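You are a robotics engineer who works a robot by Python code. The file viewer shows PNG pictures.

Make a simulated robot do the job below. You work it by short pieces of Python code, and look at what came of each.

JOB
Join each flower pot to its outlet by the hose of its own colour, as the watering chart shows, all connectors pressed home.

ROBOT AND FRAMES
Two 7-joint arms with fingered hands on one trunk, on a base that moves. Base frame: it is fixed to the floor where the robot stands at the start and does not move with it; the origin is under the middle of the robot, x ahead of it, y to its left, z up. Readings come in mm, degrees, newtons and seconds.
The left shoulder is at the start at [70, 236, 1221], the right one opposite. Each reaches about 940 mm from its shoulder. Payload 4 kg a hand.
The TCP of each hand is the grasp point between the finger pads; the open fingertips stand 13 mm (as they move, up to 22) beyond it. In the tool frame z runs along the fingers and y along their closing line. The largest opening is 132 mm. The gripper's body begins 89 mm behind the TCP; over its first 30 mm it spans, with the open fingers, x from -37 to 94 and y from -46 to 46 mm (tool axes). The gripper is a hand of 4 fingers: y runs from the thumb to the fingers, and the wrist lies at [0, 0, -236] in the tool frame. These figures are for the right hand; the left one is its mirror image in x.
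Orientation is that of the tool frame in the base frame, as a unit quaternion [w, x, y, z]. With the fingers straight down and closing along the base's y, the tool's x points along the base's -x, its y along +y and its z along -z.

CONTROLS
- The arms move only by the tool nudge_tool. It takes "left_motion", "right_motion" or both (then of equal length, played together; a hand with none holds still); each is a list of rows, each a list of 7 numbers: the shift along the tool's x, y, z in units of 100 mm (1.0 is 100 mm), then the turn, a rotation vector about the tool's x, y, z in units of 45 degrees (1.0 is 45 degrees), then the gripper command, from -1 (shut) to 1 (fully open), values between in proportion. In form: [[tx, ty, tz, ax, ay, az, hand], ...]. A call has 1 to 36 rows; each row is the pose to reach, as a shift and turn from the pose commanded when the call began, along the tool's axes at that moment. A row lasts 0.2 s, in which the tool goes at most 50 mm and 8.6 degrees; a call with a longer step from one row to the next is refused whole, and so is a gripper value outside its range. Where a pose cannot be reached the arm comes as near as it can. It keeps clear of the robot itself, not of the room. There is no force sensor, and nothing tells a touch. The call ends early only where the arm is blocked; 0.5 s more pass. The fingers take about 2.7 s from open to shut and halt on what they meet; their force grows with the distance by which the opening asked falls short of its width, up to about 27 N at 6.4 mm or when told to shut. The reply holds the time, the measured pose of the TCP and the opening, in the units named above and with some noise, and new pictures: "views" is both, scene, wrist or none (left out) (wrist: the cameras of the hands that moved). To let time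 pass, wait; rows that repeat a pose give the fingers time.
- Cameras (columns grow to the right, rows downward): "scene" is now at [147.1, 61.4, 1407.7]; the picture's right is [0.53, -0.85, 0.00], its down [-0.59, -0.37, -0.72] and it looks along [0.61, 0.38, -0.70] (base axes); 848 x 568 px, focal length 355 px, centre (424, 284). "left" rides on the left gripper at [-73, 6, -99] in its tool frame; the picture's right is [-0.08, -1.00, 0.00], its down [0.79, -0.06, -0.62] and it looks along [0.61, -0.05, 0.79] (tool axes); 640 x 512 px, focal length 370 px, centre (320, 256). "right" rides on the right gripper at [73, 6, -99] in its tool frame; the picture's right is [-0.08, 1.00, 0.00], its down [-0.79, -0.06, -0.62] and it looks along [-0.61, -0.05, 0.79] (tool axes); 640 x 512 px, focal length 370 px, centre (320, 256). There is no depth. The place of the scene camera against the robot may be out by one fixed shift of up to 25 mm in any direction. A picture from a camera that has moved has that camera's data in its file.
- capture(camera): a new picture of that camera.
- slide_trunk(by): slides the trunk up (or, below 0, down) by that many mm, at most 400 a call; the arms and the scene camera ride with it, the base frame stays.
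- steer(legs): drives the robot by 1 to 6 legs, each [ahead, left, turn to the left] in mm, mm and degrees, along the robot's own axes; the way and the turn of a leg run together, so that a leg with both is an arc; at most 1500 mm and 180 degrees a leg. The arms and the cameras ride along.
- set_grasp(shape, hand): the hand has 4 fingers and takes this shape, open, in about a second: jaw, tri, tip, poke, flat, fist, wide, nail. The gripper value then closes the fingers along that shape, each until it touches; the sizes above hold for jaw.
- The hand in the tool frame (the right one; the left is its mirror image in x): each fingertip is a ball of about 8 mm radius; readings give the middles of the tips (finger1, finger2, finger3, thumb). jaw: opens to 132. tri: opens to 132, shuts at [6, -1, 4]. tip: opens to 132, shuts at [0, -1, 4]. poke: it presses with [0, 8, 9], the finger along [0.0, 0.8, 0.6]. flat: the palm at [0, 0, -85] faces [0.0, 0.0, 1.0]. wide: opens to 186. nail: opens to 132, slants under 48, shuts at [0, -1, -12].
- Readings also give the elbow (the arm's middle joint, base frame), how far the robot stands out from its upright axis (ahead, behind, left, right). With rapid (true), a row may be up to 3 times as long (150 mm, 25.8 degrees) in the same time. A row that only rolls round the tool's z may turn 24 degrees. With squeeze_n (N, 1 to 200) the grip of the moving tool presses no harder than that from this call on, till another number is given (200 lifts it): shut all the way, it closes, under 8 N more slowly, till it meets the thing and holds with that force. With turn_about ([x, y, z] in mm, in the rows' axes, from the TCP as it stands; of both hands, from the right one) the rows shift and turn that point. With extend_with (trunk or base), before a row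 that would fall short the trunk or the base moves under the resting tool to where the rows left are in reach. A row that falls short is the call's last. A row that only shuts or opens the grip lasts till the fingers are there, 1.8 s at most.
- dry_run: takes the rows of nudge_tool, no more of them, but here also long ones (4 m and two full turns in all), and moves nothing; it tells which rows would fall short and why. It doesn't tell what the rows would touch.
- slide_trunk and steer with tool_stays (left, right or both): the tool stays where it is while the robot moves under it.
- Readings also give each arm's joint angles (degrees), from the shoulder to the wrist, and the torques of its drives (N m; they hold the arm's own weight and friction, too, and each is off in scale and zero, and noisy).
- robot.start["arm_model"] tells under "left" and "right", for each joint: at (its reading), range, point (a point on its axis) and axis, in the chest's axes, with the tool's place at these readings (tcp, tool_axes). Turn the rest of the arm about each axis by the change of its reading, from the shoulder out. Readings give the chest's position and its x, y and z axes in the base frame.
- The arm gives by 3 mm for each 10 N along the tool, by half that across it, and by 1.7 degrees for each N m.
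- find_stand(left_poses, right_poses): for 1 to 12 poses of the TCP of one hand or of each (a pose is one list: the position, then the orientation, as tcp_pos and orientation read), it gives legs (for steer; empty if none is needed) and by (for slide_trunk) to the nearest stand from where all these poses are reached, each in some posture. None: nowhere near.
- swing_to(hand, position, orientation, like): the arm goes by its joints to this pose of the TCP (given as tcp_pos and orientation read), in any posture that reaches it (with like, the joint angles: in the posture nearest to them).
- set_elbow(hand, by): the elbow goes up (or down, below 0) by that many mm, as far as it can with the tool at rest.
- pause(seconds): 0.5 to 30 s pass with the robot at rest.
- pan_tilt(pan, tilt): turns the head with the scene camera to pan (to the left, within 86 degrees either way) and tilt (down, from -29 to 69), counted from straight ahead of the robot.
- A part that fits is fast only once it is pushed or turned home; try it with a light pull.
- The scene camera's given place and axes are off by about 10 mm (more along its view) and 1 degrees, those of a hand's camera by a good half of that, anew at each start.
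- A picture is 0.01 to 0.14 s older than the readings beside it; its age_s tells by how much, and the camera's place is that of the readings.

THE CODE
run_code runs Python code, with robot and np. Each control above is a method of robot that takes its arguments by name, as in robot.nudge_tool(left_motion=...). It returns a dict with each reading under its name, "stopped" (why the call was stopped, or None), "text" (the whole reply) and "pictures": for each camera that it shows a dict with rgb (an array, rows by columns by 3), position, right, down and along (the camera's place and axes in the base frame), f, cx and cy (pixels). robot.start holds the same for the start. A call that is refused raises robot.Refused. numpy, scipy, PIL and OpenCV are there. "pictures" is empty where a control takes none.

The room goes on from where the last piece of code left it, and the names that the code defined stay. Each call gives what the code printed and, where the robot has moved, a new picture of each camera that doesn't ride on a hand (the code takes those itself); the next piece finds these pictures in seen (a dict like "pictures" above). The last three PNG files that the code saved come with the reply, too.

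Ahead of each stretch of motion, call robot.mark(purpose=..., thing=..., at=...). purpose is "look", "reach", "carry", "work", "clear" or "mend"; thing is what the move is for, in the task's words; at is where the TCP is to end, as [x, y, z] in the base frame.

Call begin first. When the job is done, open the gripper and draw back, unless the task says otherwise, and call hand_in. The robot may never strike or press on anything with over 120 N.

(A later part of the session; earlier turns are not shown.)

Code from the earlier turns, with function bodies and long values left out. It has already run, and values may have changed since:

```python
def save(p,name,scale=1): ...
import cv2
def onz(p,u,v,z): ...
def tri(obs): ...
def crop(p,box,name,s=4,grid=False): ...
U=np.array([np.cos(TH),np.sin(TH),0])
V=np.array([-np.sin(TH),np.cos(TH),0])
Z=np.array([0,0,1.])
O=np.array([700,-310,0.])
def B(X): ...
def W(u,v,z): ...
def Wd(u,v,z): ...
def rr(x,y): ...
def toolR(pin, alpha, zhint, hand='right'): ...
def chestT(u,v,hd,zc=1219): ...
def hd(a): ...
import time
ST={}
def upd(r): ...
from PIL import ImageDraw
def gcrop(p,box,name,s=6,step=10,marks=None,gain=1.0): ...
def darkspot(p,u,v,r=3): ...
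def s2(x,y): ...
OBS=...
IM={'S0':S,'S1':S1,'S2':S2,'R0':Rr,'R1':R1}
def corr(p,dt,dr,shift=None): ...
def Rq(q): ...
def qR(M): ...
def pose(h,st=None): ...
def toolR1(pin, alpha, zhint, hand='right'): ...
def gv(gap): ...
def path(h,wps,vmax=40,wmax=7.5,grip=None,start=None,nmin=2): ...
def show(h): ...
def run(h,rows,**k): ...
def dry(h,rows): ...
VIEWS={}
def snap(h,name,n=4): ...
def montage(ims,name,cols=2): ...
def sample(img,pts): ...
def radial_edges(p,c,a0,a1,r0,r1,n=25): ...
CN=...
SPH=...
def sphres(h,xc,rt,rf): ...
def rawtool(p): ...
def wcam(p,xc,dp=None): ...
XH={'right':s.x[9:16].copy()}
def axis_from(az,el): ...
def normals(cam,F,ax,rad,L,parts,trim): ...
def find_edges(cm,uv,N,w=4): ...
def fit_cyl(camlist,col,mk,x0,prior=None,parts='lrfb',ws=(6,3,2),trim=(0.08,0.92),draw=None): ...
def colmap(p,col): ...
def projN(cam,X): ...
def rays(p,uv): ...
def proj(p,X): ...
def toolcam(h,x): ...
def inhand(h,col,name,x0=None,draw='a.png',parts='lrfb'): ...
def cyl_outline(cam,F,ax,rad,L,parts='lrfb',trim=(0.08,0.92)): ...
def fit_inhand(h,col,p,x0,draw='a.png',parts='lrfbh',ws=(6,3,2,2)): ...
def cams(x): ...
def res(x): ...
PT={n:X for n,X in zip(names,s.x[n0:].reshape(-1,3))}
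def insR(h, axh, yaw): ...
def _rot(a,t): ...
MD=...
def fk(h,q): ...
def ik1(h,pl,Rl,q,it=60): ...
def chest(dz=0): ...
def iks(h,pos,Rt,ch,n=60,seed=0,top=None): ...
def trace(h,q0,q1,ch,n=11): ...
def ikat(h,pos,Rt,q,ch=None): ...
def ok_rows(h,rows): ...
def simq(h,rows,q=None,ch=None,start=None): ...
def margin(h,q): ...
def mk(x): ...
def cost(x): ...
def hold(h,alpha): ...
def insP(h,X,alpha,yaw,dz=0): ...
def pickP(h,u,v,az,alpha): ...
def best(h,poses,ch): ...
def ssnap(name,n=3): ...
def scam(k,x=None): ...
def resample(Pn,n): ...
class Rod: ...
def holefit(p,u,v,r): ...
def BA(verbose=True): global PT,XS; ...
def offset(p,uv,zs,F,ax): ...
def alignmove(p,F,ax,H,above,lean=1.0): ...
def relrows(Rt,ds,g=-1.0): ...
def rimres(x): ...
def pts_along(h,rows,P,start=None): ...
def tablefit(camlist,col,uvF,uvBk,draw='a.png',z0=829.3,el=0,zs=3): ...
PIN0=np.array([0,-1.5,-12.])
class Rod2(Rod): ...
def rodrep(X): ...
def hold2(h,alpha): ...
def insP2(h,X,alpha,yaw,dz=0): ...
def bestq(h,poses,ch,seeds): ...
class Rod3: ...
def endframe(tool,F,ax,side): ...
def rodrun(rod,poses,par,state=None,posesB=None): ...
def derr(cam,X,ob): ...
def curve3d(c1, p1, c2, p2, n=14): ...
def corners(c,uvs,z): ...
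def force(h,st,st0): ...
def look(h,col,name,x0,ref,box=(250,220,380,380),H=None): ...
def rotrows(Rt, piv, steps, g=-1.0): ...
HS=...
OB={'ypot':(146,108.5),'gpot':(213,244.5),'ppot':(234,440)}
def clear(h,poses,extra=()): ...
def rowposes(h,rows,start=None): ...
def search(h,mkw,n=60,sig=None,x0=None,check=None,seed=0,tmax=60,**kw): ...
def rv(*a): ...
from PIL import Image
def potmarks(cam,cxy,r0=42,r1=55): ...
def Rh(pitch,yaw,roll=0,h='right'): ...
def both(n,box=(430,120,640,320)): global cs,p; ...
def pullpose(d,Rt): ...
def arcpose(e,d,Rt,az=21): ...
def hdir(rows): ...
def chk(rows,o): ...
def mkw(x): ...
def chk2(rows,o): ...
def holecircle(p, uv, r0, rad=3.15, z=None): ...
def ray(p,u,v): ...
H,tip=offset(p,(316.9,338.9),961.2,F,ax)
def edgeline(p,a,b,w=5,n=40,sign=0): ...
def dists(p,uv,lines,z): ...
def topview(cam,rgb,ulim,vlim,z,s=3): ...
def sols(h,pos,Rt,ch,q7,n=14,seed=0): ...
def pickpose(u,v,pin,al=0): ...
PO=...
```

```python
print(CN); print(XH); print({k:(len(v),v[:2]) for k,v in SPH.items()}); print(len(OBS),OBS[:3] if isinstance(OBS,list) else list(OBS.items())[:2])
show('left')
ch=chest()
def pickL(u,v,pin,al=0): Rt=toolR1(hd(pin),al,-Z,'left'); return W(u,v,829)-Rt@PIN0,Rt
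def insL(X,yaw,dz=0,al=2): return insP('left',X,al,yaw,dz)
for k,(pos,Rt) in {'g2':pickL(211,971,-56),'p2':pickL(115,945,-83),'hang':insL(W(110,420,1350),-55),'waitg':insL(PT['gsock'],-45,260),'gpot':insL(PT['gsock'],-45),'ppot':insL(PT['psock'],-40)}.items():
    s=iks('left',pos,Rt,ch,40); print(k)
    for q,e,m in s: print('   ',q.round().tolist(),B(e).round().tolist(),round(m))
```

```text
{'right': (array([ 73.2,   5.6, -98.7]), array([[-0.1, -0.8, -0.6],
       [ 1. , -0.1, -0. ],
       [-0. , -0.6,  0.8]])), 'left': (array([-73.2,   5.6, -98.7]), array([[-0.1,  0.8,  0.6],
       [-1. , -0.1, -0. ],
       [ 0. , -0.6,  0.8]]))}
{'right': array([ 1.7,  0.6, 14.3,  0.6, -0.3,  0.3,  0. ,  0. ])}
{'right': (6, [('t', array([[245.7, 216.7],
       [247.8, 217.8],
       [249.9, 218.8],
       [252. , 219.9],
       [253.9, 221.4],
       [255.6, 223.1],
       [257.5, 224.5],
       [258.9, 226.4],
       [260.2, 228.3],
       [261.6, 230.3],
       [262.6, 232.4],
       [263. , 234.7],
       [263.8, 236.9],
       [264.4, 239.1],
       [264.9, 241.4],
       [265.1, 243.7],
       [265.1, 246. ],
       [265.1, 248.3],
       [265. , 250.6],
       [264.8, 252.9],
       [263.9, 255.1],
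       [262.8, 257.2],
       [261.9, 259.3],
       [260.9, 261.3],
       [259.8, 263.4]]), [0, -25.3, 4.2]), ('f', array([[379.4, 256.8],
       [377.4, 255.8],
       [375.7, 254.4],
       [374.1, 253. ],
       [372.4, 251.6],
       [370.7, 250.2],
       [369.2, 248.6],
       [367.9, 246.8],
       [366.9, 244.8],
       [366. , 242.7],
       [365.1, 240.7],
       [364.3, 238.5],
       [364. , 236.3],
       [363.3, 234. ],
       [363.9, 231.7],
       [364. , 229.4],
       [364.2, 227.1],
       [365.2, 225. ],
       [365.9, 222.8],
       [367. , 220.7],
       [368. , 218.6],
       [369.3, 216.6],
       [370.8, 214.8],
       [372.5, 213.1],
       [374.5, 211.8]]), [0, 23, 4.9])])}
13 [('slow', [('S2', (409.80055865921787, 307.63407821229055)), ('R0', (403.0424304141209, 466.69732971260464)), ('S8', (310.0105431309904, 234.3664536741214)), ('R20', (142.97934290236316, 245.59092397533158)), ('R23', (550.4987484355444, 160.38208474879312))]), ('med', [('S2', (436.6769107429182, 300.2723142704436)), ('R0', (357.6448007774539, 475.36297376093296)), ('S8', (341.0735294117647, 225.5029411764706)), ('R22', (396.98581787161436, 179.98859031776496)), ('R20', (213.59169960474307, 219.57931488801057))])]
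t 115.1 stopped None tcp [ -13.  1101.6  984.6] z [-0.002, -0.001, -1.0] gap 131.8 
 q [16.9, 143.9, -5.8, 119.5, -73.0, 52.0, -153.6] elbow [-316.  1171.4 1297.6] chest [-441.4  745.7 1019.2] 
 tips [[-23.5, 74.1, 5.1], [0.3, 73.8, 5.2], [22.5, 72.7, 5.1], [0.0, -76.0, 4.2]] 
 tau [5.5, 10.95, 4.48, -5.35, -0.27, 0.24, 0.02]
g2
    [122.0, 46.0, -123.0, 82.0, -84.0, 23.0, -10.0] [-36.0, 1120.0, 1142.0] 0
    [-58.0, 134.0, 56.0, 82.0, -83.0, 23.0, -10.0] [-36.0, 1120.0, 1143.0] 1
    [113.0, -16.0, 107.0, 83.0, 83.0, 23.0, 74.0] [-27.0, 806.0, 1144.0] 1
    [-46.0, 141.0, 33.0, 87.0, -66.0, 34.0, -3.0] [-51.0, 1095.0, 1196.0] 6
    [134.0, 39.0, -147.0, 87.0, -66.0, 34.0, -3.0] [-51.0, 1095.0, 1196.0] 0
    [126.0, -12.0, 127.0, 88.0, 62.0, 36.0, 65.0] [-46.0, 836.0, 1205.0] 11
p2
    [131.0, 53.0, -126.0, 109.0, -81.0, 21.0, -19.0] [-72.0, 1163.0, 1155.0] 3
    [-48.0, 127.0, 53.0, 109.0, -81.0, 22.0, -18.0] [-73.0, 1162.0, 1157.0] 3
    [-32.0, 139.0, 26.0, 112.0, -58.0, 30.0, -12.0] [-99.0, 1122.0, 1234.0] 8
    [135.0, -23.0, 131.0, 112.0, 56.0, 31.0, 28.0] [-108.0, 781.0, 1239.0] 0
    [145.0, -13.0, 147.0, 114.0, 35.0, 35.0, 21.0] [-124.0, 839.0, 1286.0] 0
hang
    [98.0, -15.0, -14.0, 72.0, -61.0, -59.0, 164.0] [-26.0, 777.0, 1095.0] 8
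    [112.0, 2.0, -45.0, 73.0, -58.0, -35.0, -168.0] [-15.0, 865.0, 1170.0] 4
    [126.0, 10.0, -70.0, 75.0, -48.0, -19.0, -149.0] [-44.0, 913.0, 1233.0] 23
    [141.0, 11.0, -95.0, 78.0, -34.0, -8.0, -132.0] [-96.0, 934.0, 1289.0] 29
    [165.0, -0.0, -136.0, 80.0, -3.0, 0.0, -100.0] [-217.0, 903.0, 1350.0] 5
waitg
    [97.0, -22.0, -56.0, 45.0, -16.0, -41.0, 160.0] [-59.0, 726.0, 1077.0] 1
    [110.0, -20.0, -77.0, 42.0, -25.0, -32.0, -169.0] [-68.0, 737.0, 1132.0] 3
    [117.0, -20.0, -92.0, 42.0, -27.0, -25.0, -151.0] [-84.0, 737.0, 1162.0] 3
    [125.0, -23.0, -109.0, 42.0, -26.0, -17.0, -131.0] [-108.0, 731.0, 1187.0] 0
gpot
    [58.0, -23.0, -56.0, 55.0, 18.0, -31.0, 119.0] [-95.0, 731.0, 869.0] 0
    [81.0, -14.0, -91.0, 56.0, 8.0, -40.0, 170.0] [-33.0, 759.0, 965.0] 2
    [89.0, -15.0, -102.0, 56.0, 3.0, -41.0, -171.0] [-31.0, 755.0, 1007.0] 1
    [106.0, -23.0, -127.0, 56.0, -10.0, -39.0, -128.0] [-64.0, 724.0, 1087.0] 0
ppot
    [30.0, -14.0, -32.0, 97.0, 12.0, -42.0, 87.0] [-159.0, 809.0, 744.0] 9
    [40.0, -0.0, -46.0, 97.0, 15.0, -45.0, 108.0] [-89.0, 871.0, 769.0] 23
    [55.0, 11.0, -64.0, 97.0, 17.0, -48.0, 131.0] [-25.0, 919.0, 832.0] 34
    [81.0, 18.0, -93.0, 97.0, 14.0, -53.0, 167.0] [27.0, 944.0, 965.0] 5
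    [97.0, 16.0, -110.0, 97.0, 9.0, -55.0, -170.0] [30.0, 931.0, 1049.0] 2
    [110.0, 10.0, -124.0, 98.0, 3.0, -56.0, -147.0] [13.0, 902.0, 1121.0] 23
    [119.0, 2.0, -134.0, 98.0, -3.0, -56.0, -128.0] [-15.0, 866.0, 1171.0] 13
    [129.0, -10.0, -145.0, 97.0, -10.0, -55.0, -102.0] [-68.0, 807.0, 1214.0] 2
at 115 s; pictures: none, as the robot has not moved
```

```python
def relax(h,pos,Rt,ch,q,it=25):
    c,Rc=ch; pl=Rc.T@(pos-c); Rl=Rc.T@Rt; rg=MD[h]['rg'].astype(float).copy(); q=np.array(q,float); lo=rg[:,0].copy(); hi=rg[:,1].copy(); lo[3]=15; lo[5]=-95; hi[5]=95
    for k in range(it):
        p,Rm,pts,axs=fk(h,q); e=np.r_[(pl-p)/300,cv2.Rodrigues(Rl@Rm.T)[0].ravel()]; J=np.vstack([np.cross(axs,p-pts).T/300,axs.T]); Jp=J.T@np.linalg.inv(J@J.T+1e-3*np.eye(6))
        a=np.exp(-(q-lo)/6); b=np.exp(-(hi-q)/6); g=(a-b)/(a.sum()+b.sum())*(14 if k<it-8 else (4 if k<it-3 else 0))
        dq=np.degrees(Jp@e)+(np.eye(7)-Jp@J)@g; q=q+dq*min(1,25/max(1e-9,np.abs(dq).max()))
    p,Rm,pts,axs=fk(h,q); err=np.linalg.norm(pl-p)
    return min((q-lo).min(),(hi-q).min())-max(0,err-2),q,B(c+Rc@pts[3])
TASK={'Lg2':('left',pickL(211,971,-56),[125,45,-130,85,-75,28,-8]),'Lp2':('left',pickL(115,945,-83),[135,48,-135,109,-70,25,-15]),
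 'Lhang':('left',insL(W(110,420,1350),-55),[130,10,-75,75,-45,-15,-145]),'Lwaitg':('left',insL(PT['gsock'],-45,250),[117,-15,-92,45,-27,-25,-151]),
 'Lgpot':('left',insL(PT['gsock'],-45),[97,-10,-115,56,-3,-40,-150]),'Lppot':('left',insL(PT['psock'],-40),[110,10,-124,98,3,-56,-147]),
 'Rhand':('right',insP('right',W(120,400,1020),2,-25),[130,50,-120,110,-30,-45,-140]),'Rmed':('right',insP('right',PT['med'],4,-32),[104,18,-120,57,-20,-45,-138]),'Rslow':('right',insP('right',PT['slow'],4,-42),[95,5,-105,45,-24,-60,-145])}
def standm(s,verbose=False):
    ch=chestT(*s); ms=[]
    for k,(h,(pos,Rt),q0) in TASK.items():
        m,q,e=relax(h,pos,Rt,ch,q0); ms.append(m)
        if verbose: print('  ',k,round(m),q.round().tolist(),e.round().tolist())
    return np.array(ms)
print(standm((-443,744,-15,1020),True))
res=[]
t0=time.time()
for u in (-443,-400):
  for v in (744,680):
    for hdg in (-15,-25,-35):
      for zc in (1020,1090):
        ms=standm((u,v,hdg,zc)); res.append((ms.min(),(u,v,hdg,zc),ms.round().tolist()))
for a in sorted(res,reverse=True)[:12]: print(round(a[0]),a[1:])
print(time.time()-t0)
```

```text
Lg2 9 [128.0, 43.0, -136.0, 84.0, -75.0, 29.0, -7.0] [-44.0, 1108.0, 1171.0]
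   Lp2 9 [137.0, 51.0, -136.0, 110.0, -75.0, 24.0, -17.0] [-81.0, 1153.0, 1180.0]
   Lhang 33 [137.0, 12.0, -88.0, 78.0, -38.0, -11.0, -137.0] [-79.0, 931.0, 1274.0]
   Lwaitg 4 [115.0, -19.0, -92.0, 45.0, -26.0, -27.0, -152.0] [-76.0, 741.0, 1157.0]
   Lgpot 7 [96.0, -16.0, -112.0, 57.0, -2.0, -42.0, -155.0] [-36.0, 747.0, 1042.0]
   Lppot 22 [110.0, 10.0, -125.0, 98.0, 3.0, -56.0, -147.0] [11.0, 899.0, 1125.0]
   Rhand 7 [145.0, 11.0, -140.0, 127.0, -77.0, -53.0, -52.0] [-243.0, 395.0, 1289.0]
   Rmed 30 [102.0, 17.0, -117.0, 56.0, -21.0, -47.0, -141.0] [-135.0, 336.0, 1077.0]
   Rslow 27 [97.0, 4.0, -105.0, 44.0, -34.0, -60.0, -139.0] [-103.0, 413.0, 1055.0]
[ 9.   9.3 33.4  4.2  6.7 22.5  7.2 30.3 26.9]
4 ((-443, 680, -15, 1020), [6.0, 4.0, 34.0, 18.0, 17.0, 17.0, 7.0, 34.0, 21.0])
4 ((-443, 744, -15, 1090), [13.0, 12.0, 37.0, 7.0, 4.0, 15.0, 5.0, 28.0, 26.0])
4 ((-443, 744, -15, 1020), [9.0, 9.0, 33.0, 4.0, 7.0, 22.0, 7.0, 30.0, 27.0])
3 ((-400, 744, -15, 1020), [9.0, 9.0, 34.0, 6.0, 7.0, 24.0, 3.0, 31.0, 29.0])
2 ((-400, 680, -15, 1020), [5.0, 2.0, 34.0, 18.0, 17.0, 17.0, 6.0, 35.0, 24.0])
2 ((-400, 744, -15, 1090), [12.0, 11.0, 38.0, 8.0, 5.0, 14.0, 2.0, 28.0, 28.0])
1 ((-400, 744, -25, 1090), [4.0, 1.0, 35.0, 21.0, 17.0, 7.0, 6.0, 29.0, 18.0])
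-3 ((-400, 744, -25, 1020), [-0.0, -3.0, 32.0, 20.0, 20.0, 21.0, 11.0, 31.0, 19.0])
-5 ((-443, 744, -25, 1020), [2.0, -1.0, 33.0, 19.0, 20.0, 19.0, 13.0, 18.0, -5.0])
-6 ((-443, 680, -15, 1090), [10.0, 8.0, 36.0, 19.0, 14.0, 8.0, -6.0, 31.0, 20.0])
-8 ((-443, 744, -25, 1090), [7.0, 3.0, 37.0, 21.0, 18.0, 9.0, 11.0, 13.0, -8.0])
-10 ((-400, 680, -15, 1090), [9.0, 6.0, 38.0, 19.0, 14.0, 5.0, -10.0, 31.0, 23.0])
3.489650011062622
at 115 s; pictures: none, as the robot has not moved
```

```python
p0,R0_=pose('right'); f=R0_[:,2]*[1,1,0]; f/=np.linalg.norm(f)
HS[7]=[23,101,-12,9]; HS[8]=[-23,101,-12,9]
YP=[('yplug',(116,109),9,926,1005)]
for P_ in [(185,380,1030),(200,350,1030),(185,420,1010),(170,560,950)]:
    for yaw in [-30,-15,0]:
        tg,Rt=insP('right',W(*P_),2,yaw,-15); rd=tg-hd(yaw)*75
        wps=[(p0-f*45+Z*14,R0_),(rd,Rt)]
        rows=path('right',wps); o=simq('right',rows); m,q,e=relax('right',rd,Rt,chest(),o[-1][0])
        lp,lR=insL(W(P_[0]-15,P_[1]+22,P_[2]+330),-55); ml,ql,el=relax('left',lp,lR,chest(),TASK['Lhang'][2])
        print(P_,yaw,len(rows),ok_rows('right',rows)[0],round(min(margin('right',a[0]) for a in o)),o[-1][0].round(),B(o[-1][2]).round(),round(m),'L',round(ml),clear('right',rowposes('right',rows)[2:],YP))
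```

```text
(185, 380, 1030) -30 11 True 0 [ 147.   -1. -142.  125.  -81.  -43.  -39.] [-226.  472. 1296.] 3 L 29 {'gpot plant': (5, 10), 'manif': (24, 4)}
(185, 380, 1030) -15 11 True 11 [ 131.   48. -120.  133.  -51.  -66. -111.] [-300.  217. 1172.] 11 L 29 {'gpot plant': (5, 10), 'manif': (24, 4)}
(185, 380, 1030) 0 11 True 6 [ 131.   69. -131.  132.   -0.  -43. -166.] [-395.  162. 1101.] 6 L 29 {'gpot plant': (5, 10), 'manif': (24, 4)}
(200, 350, 1030) -30 10 True 0 [ 142.   10. -139.  122.  -82.  -50.  -49.] [-221.  400. 1275.] 5 L 22 {'gpot plant': (6, 10)}
(200, 350, 1030) -15 10 True 14 [ 134.   53. -130.  130.  -26.  -63. -134.] [-331.  200. 1165.] 14 L 22 {'gpot plant': (6, 10)}
(200, 350, 1030) 0 10 True 4 [ 131.   70. -132.  127.    1.  -38. -168.] [-401.  160. 1095.] 4 L 22 {'gpot plant': (5, 12)}
(185, 420, 1010) -30 12 True 0 [  56.   23.  -41.  125.  -63. -108. -159.] [-191.  312.  856.] -10 L 33 {'gpot plant': (2, 10), 'manif': (20, 4)}
(185, 420, 1010) -15 12 True 0 [ 128.   29. -120.  131.  -84.  -68.  -69.] [-225.  291. 1202.] 10 L 33 {'gpot plant': (2, 10), 'manif': (20, 4)}
(185, 420, 1010) 0 11 True 4 [ 128.   62. -134.  134.    7.  -51. -168.] [-358.  173. 1116.] 5 L 33 {'gpot plant': (3, 10), 'manif': (24, 4)}
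(170, 560, 950) -30 15 False 0 [  88.   18.  -97.  120.   -2. -115. -171.] [-128.  338. 1000.] -25 L 31 {'gpot plant': (-4, 8), 'ppot sock': (24, 13), 'manif': (16, 4)}
(170, 560, 950) -15 14 True 0 [  61.   21.  -62.  129.  -61. -107. -146.] [-173.  326.  870.] -10 L 31 {'gpot plant': (-4, 8), 'manif': (18, 4)}
(170, 560, 950) 0 14 True 8 [ 115.   31. -116.  136.  -45.  -81. -112.] [-196.  275. 1138.] 8 L 31 {'gpot plant': (-4, 8), 'manif': (18, 4)}
at 115 s; pictures: scene
```

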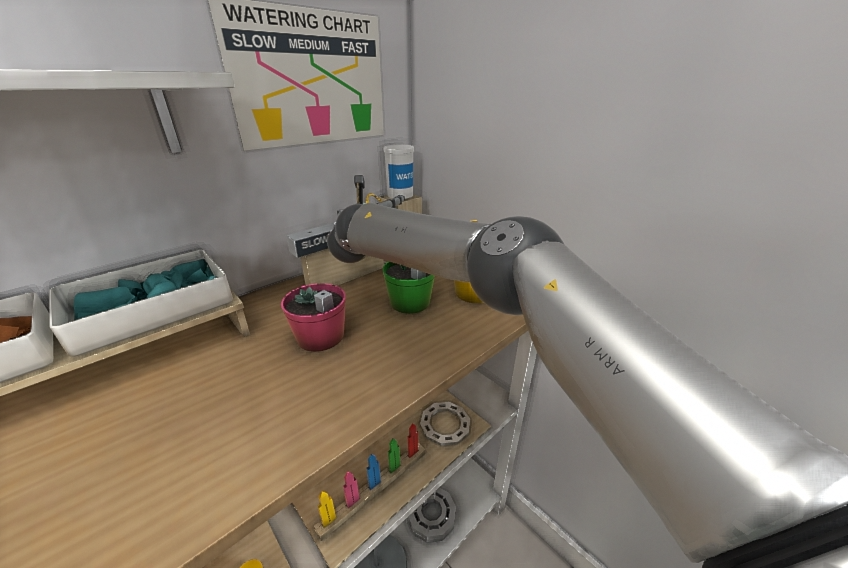

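```python
PH=W(200,350,1030); tgH,RH_=insP('right',PH,2,-12,-15); rd=tgH-hd(-12)*75
robot.mark(purpose='clear',thing='yellow connector in the FAST outlet',at=[float(v) for v in rd])
r=run('right',[[0,0,0,0,0,0,gv(36)]])
p0,R0_=pose('right'); print(B(p0))
wps=[(p0-f*45+Z*12,R0_),(W(290,300,1030),Rh(3,-33)),(rd,RH_)]
rows=path('right',wps); print(len(rows),ok_rows('right',rows),clear('right',rowposes('right',rows)[2:],YP))
p=snap('right','R51',1); p['tool']=rawtool(p); gcrop(p,(0,0,640,512),'b.png',2,step=40,gain=1.2);
```

```text
t 116.6 stopped None tcp [401.8 208.8 978.3] z [0.741, -0.667, -0.079] gap 37.5 
 q [102.9, 11.4, -125.9, 40.9, -30.5, -40.8, -129.1] elbow [-122.9  371.9 1079. ] chest [-441.6  746.  1019.3] 
 tips [[22.6, 103.0, -12.9], [0.1, 26.8, -11.1], [-23.5, 107.9, -18.1], [-0.5, -28.1, -12.0]] 
 tau [27.09, 1.26, 4.82, -6.01, 1.06, -0.68, -0.09]
[401.8 208.8 978.3]
10 (True, 'every row is in reach') {'gpot plant': (15, 10)}
at 117 s; pictures: scene, b.png
```

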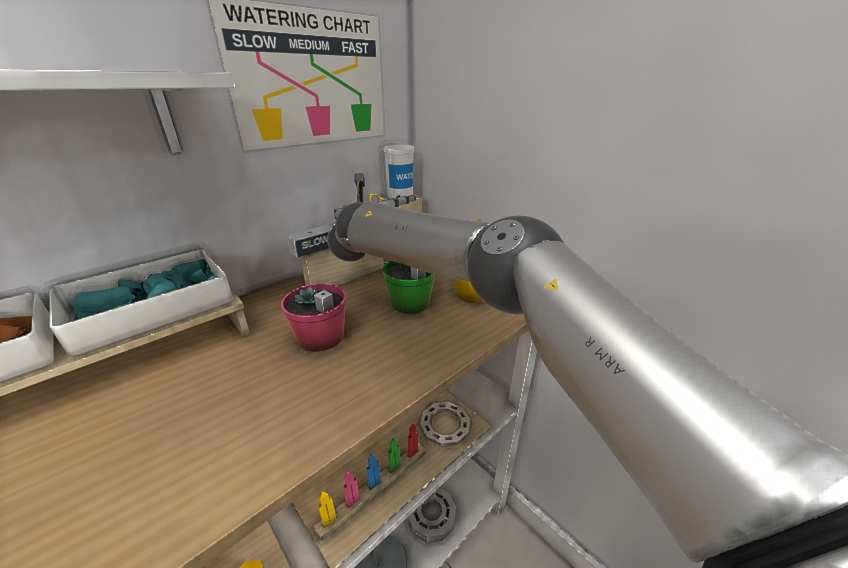

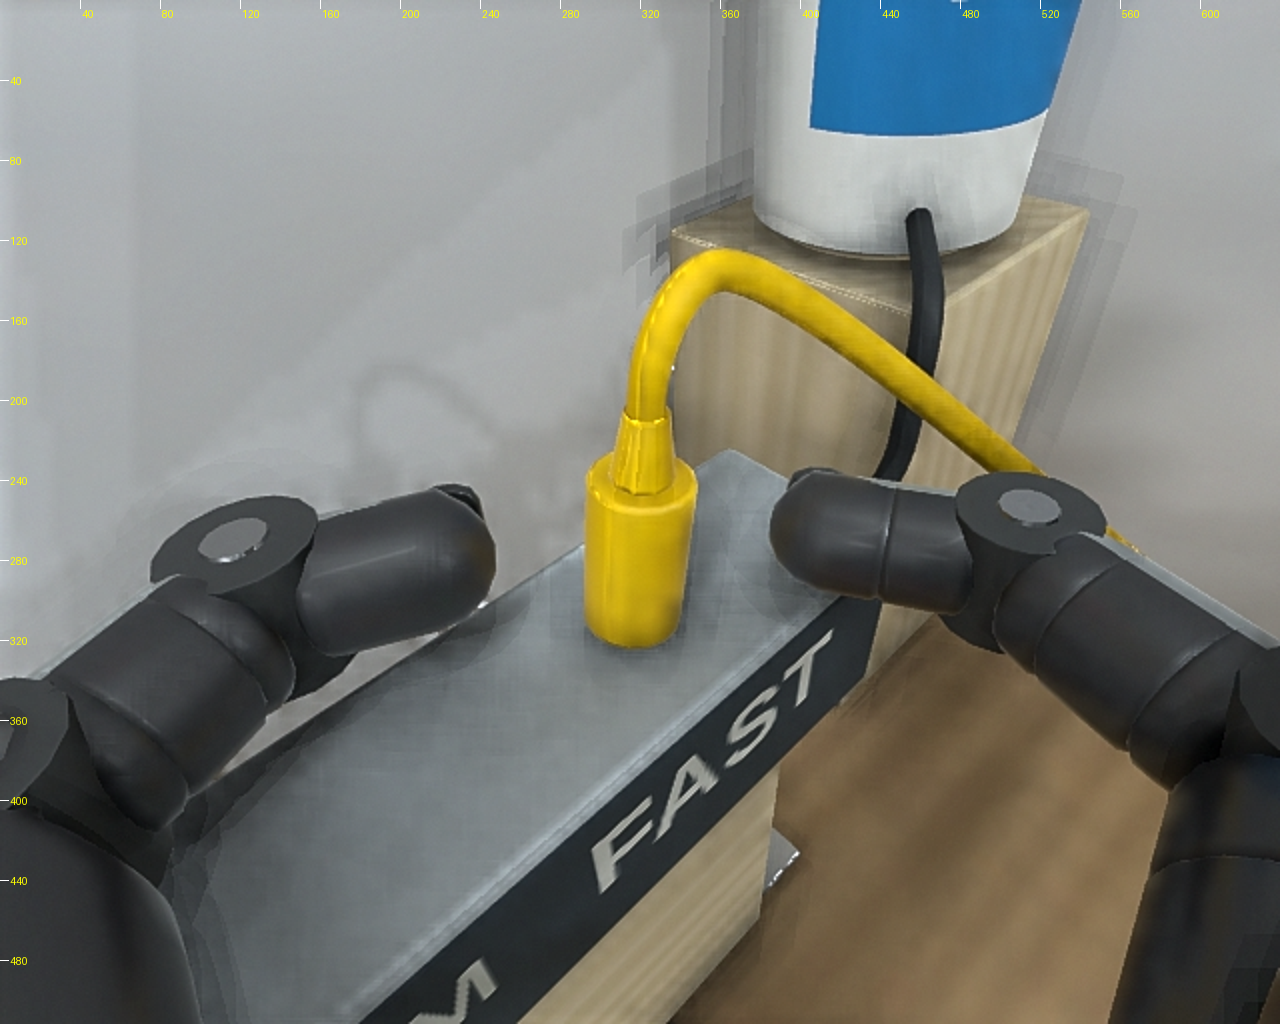

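```python
p=snap('right','R51',4); p['tool']=rawtool(p)
x_,F_,ax_=fit_inhand('right','y',p,[-17,-1.5,-6,2,-6],parts='lrfb',ws=(8,5,3,2,2))
t,Rt=p['tool']; a=Rt@ax_; l=np.cross(Z,f); print('lean fwd',np.degrees(a@f),'left',np.degrees(a@l),'face',B(t+Rt@F_),B(H))
uvF=proj(dict(toolcam('right',XH['right'])),F_); print(uvF)
print(dists(p,uvF,[((230,461),(395,319)),((370,227),(392,238))],961.2))
gcrop(p,(270,190,370,340),'b.png',8,gain=1.3);
for n in ['R28','R29','R30']:
    q=VIEWS[n]; print(n,q['st']['right_finger_gap'])
    try:
        x2,F2,a2=fit_inhand('right','y',q,[-14,-1.5,-7,0,0],parts='lrfb' if q['st']['right_finger_gap']>15 else 'lrfbh',ws=(8,5,3,2,2),draw='c.png'); t2,R2=rawtool(q); a=R2@a2; print(np.degrees([a@U,a@V]),B(t2+R2@F2))
    except Exception as e: print(e)
```

```text
in hand: F,alpha,beta [-16.38, -1.49, -7.44, 3.7, -7.76] sd [0.19, 0.05, 0.15, 0.64, 0.17] rms 0.16 | pinch 16.5 behind face, axis offset [-0.08, 2.24, 3.5] pin tip [-26.27, -2.84, -6.8]
lean fwd -0.8770221114785435 left 6.175780374378949 face [396.2 215.5 962.8] [396.7 215.8 961.2]
[315.6 305.6]
[(20.83, [1.0, 0.01], 0.03), (41.57, [-0.01, 1.0], 0.04)]
R28 5.6
in hand: F,alpha,beta [-13.66, -2.29, -7.77, -3.49, -0.2] sd [0.26, 0.04, 0.15, 1.32, 0.19] rms 0.31 | pinch 13.4 behind face, axis offset [-0.3, -0.75, 5.04] pin tip [-23.64, -2.33, -8.38]
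[-7.2  7.4] [117.5 109.1 933. ]
R29 5.6
in hand: F,alpha,beta [-13.11, -2.2, -7.68, -1.2, -0.26] sd [0.25, 0.04, 0.16, 1.08, 0.18] rms 0.35 | pinch 13.0 behind face, axis offset [-0.09, -0.64, 4.59] pin tip [-23.11, -2.25, -7.89]
[-1.2  1.7] [116.8 110.4 930. ]
R30 5.5
in hand: F,alpha,beta [-12.94, -2.1, -7.15, 0.2, 0.0] sd [0.33, 0.05, 0.21, 1.37, 0.21] rms 0.33 | pinch 13.0 behind face, axis offset [0.02, -0.6, 4.81] pin tip [-22.94, -2.1, -7.11]
[-0.2  0.5] [116.1 110.6 925.8]
at 117 s; pictures: a.png, b.png, c.png
```

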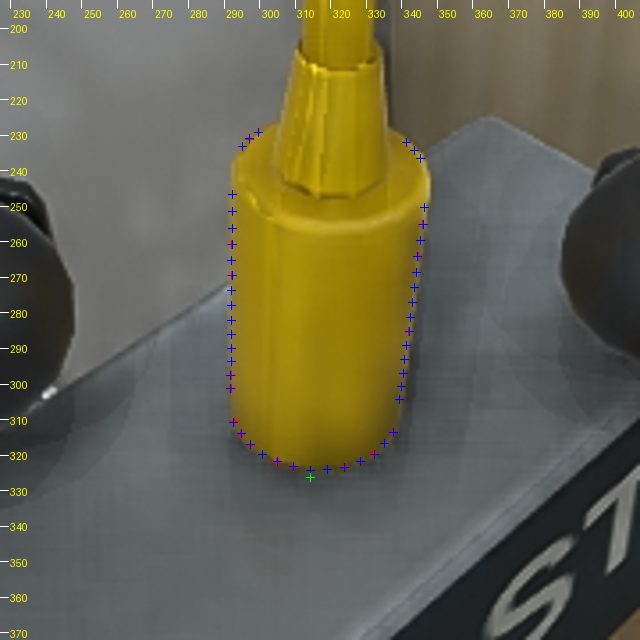

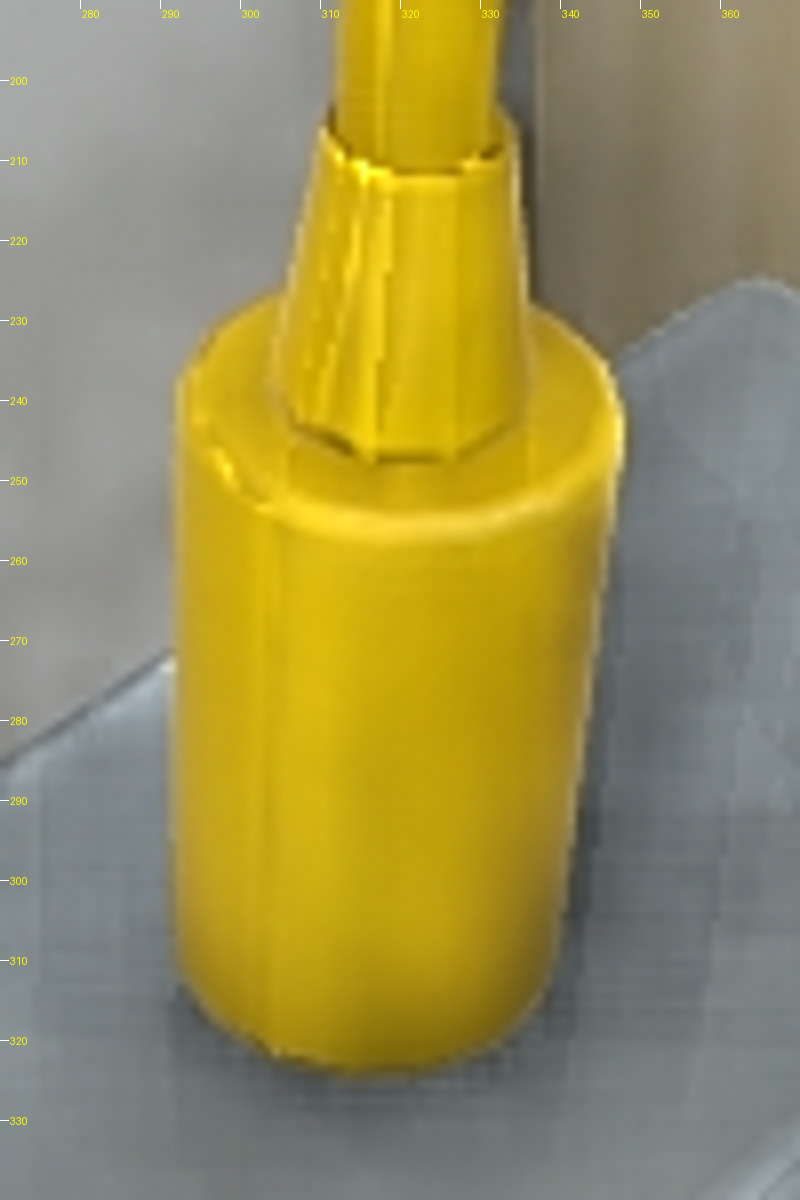

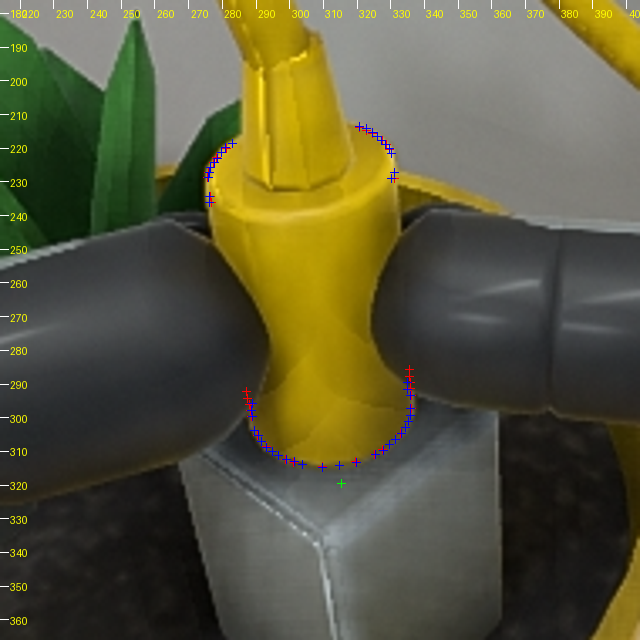

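```python
ims=[]
for n,box in [('R41',(365,400,420,480)),('R42',(365,435,420,512)),('R40',(355,270,410,340))]:
    q=VIEWS[n]; c=wcam(q,XH['right']); ms=[]
    for z in (0,25.3): ms+=[tuple(proj(c,PT['ysock']+Z*z+hd(a)*7.15)) for a in range(0,360,45)]
    ims.append(gcrop(q,box,None,9,marks=ms))
im=Image.new('RGB',(1500,730))
for i,a in enumerate(ims): im.paste(a,(500*i,0))
im.save('a.png')
ims=[]
for n in ['S34','S37','S38','S39','S42']:
    c=scam(n); ms=[]
    for z in (0,25.3): ms+=[tuple(proj(c,PT['ysock']+Z*z+hd(a)*7.15)) for a in (37,217)]
    ims.append(gcrop(IM[n],(476,230,500,274),None,13,marks=ms+[tuple(proj(c,PT['ysock']+Z*35))]))
im=Image.new('RGB',(1600,580))
for i,a in enumerate(ims): im.paste(a,(320*i,0))
im.save('b.png')
```

```text
at 117 s; pictures: a.png, b.png
```

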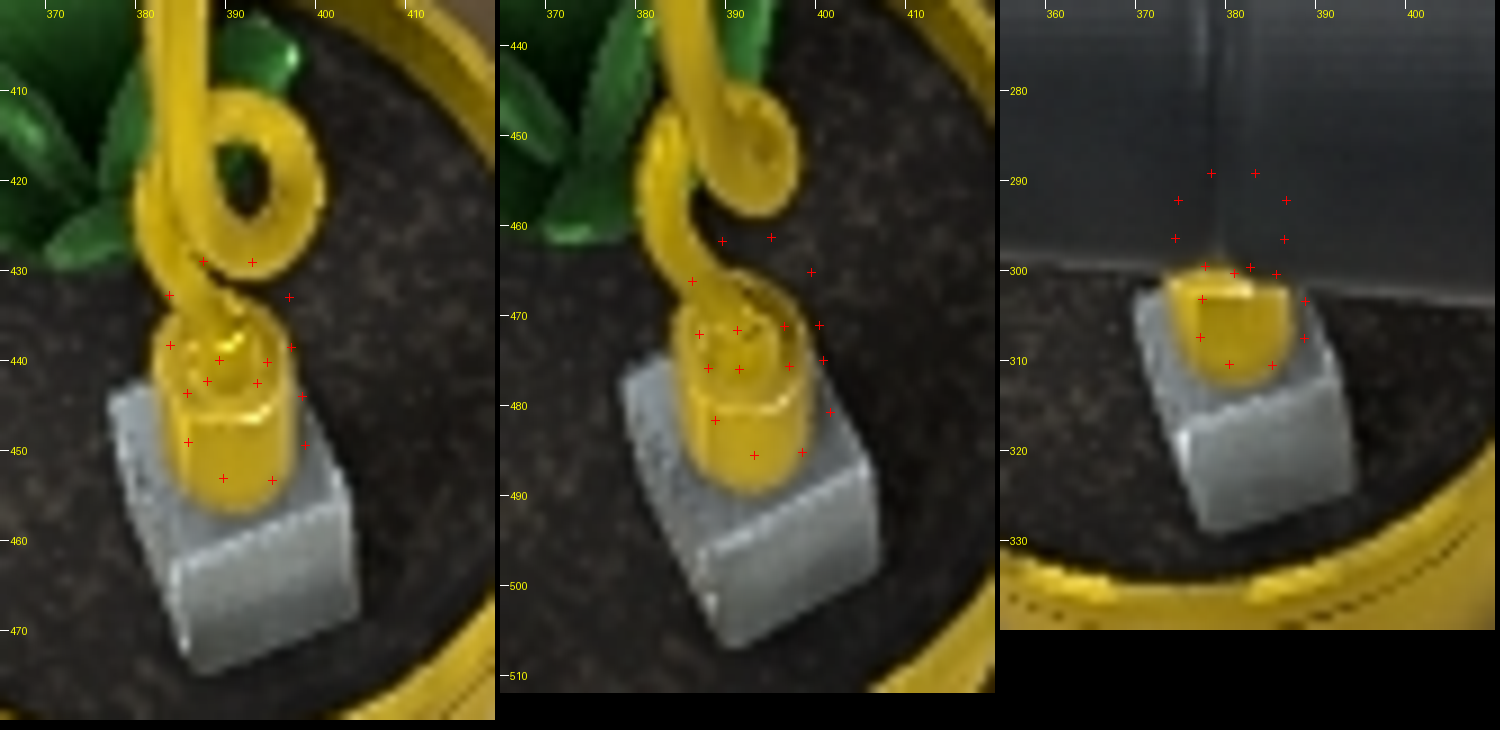

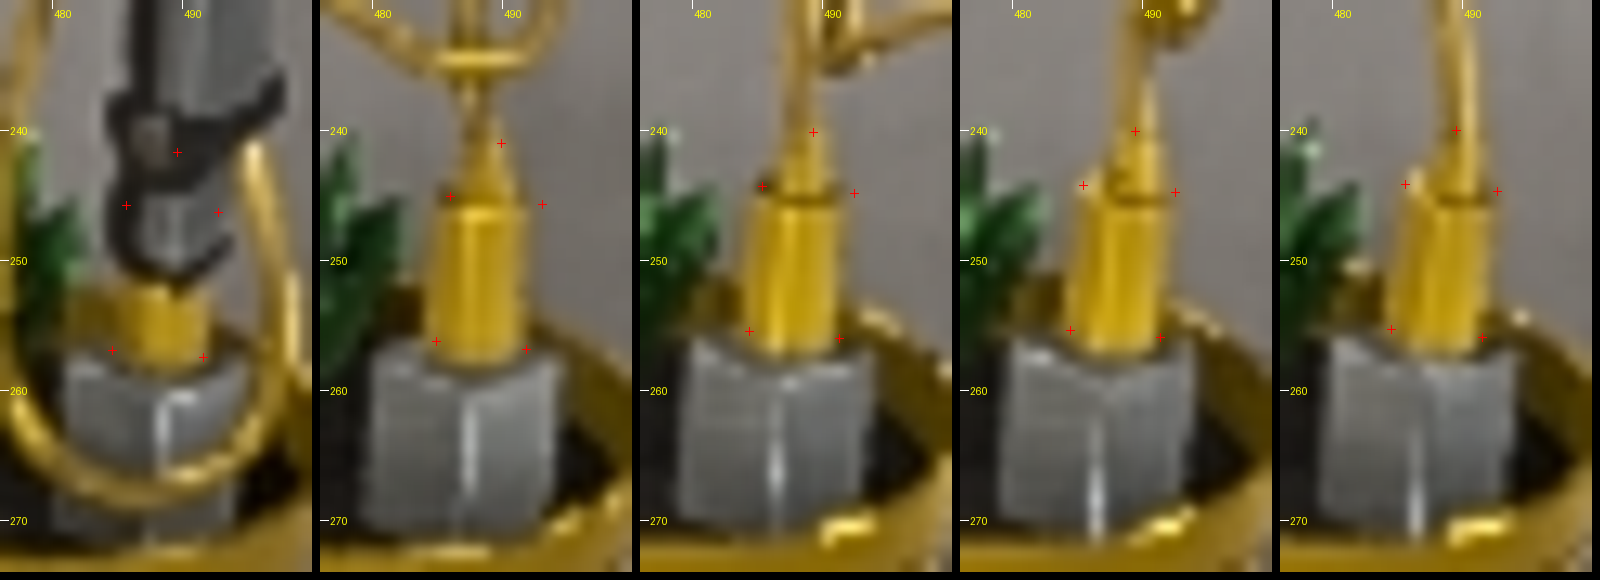

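```python
r=run('right',rows)
cs=ssnap('S52',4); gcrop(IM['S52'],(270,130,560,360),'a.png',5,marks=potmarks(cs,OB['ypot'])[:24:2],gain=1.2)
p=snap('right','R52',3); p['tool']=rawtool(p); gcrop(p,(0,0,640,512),'b.png',2,step=40,gain=1.2);
```

```text
t 119.5 stopped None tcp [ 137.6  362.9 1029. ] z [0.976, -0.213, -0.037] gap 37.2 
 q [130.3, 59.0, -129.0, 130.3, -12.5, -60.0, -149.9] elbow [-352.3  182.3 1139.5] chest [-442.   744.6 1023.4] 
 tips [[22.6, 103.0, -12.9], [0.1, 26.8, -11.1], [-22.9, 102.8, -12.1], [-0.5, -28.1, -12.0]] 
 tau [14.19, -5.71, 9.23, -3.22, 1.36, -0.46, -0.13]
at 119 s; pictures: scene, a.png, b.png
```

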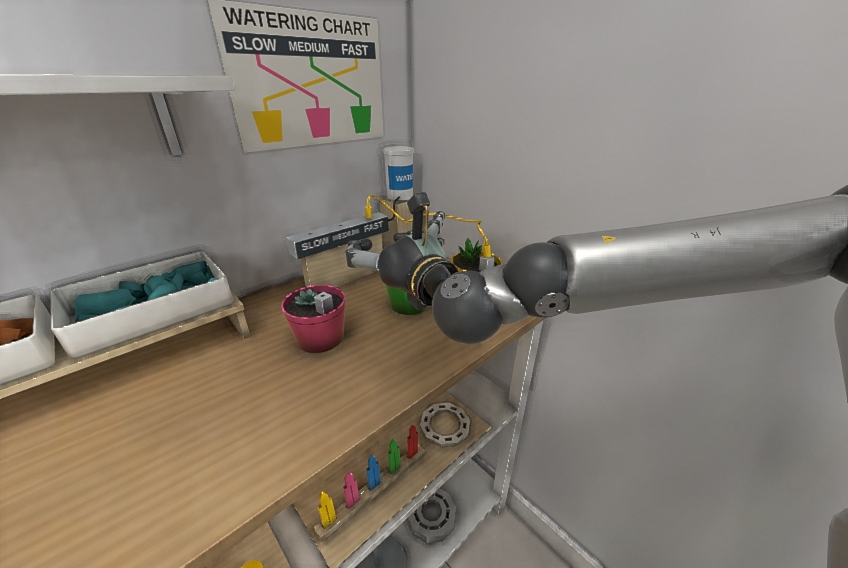

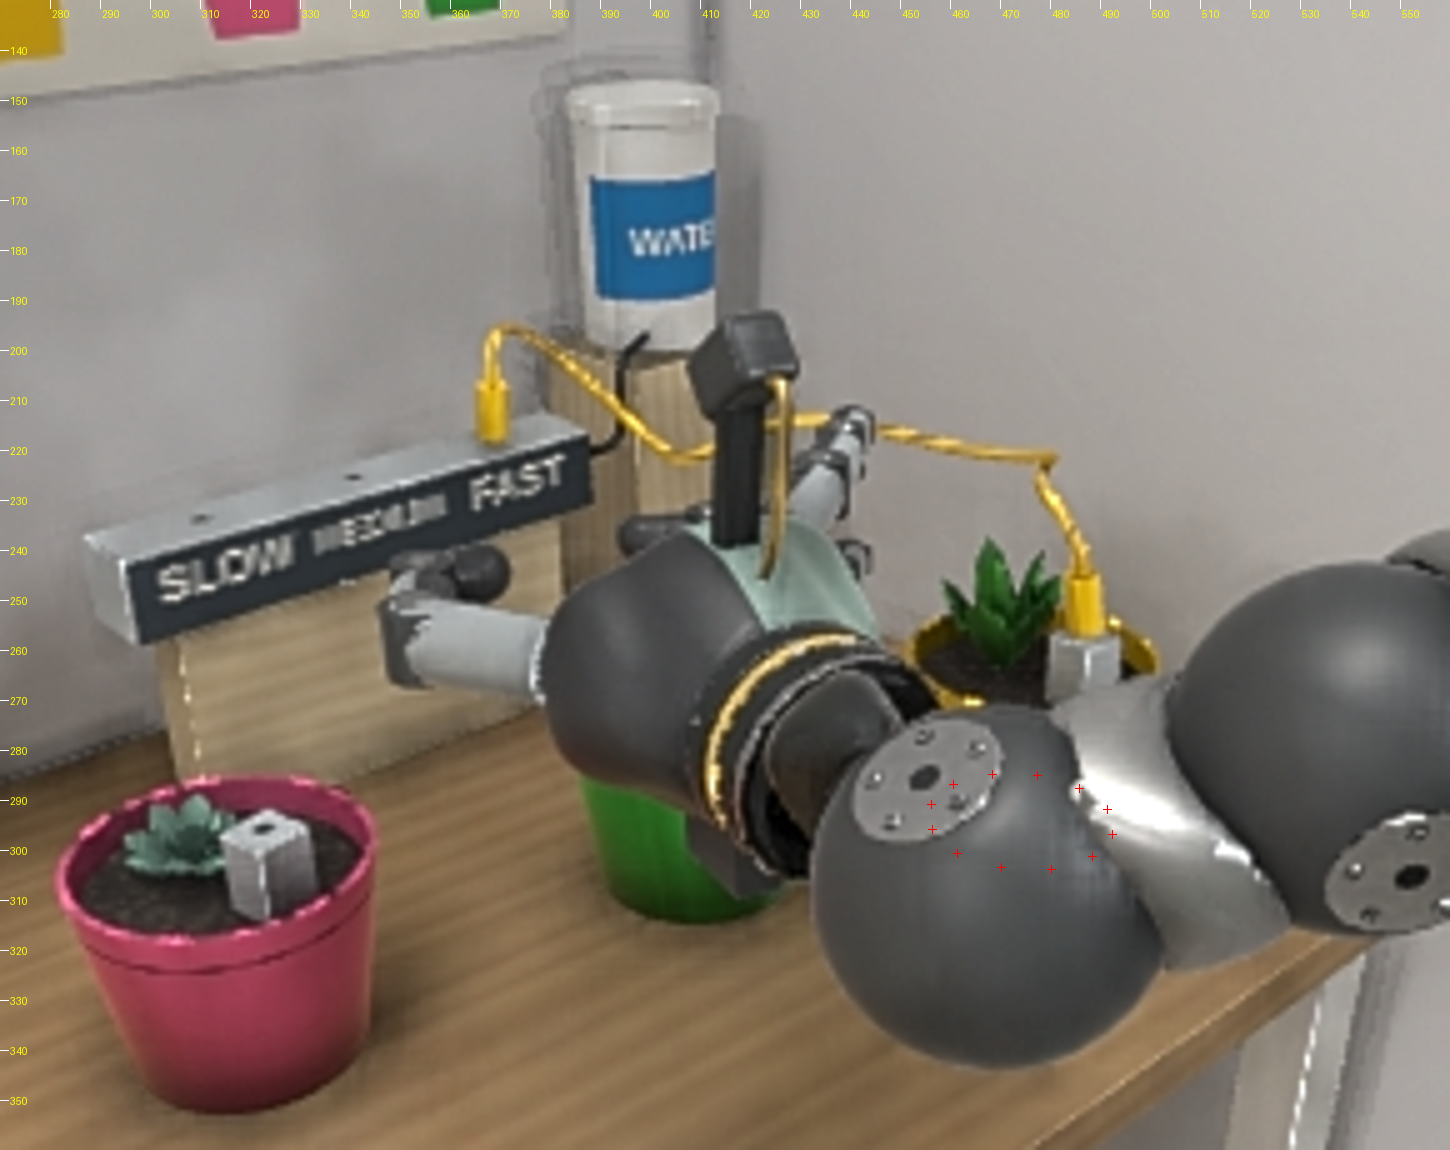

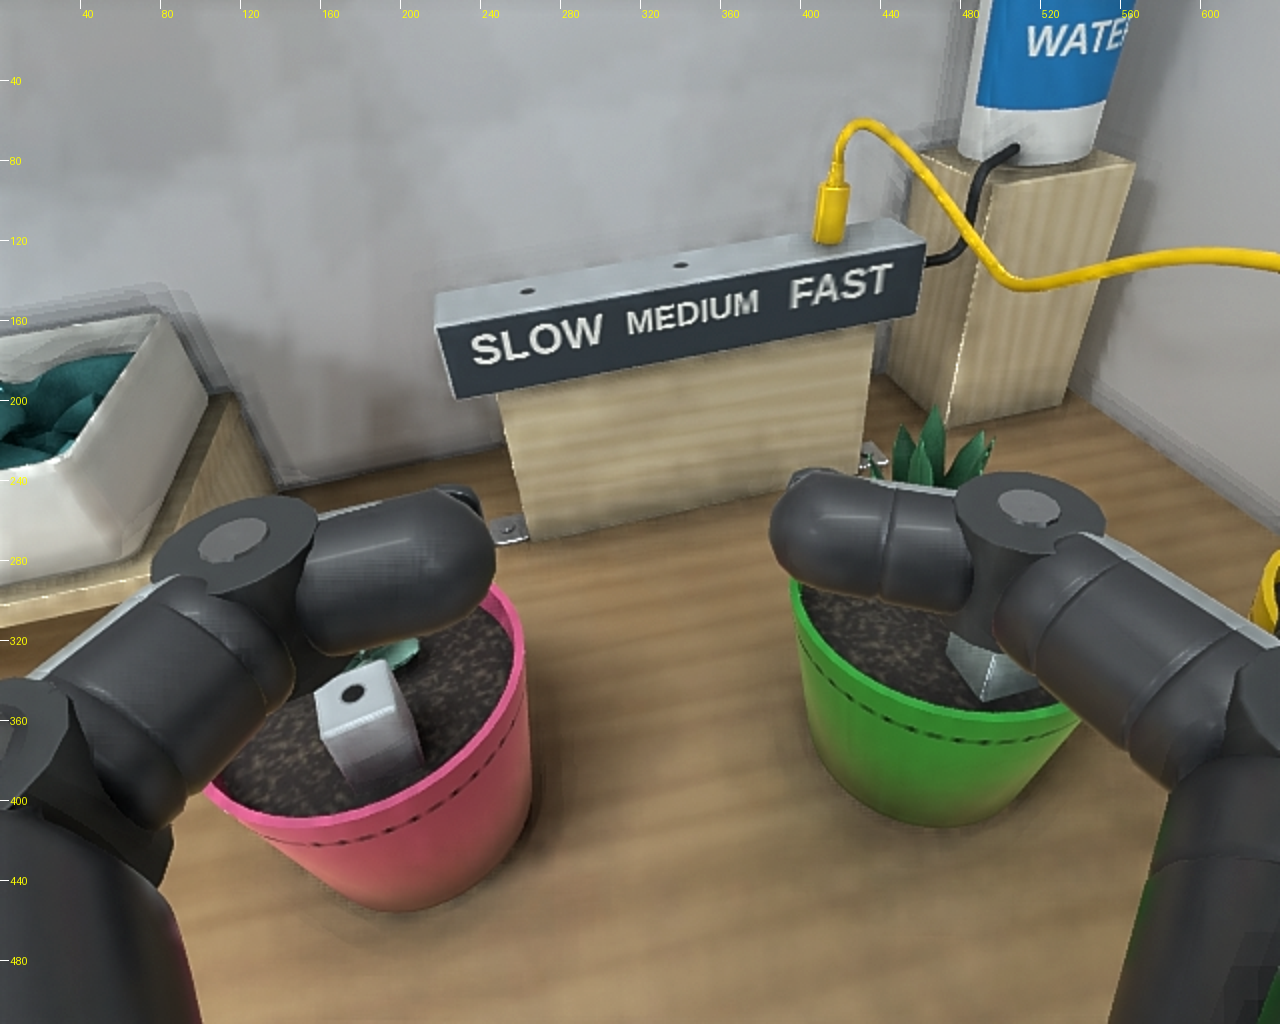

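```python
robot.mark(purpose='look',thing='green and pink hoses')
r=upd(robot.pan_tilt(pan=3,tilt=30))
cs=ssnap('S53',5)
topview(cs,IM['S53']['rgb'],(-20,400),(780,1220),824,2.6).save('a.png')
pl=snap('left','L53',4); gcrop(pl,(0,0,640,512),'b.png',2,step=40,gain=1.3);
```

```text
at 121 s; pictures: scene, a.png, b.png
```

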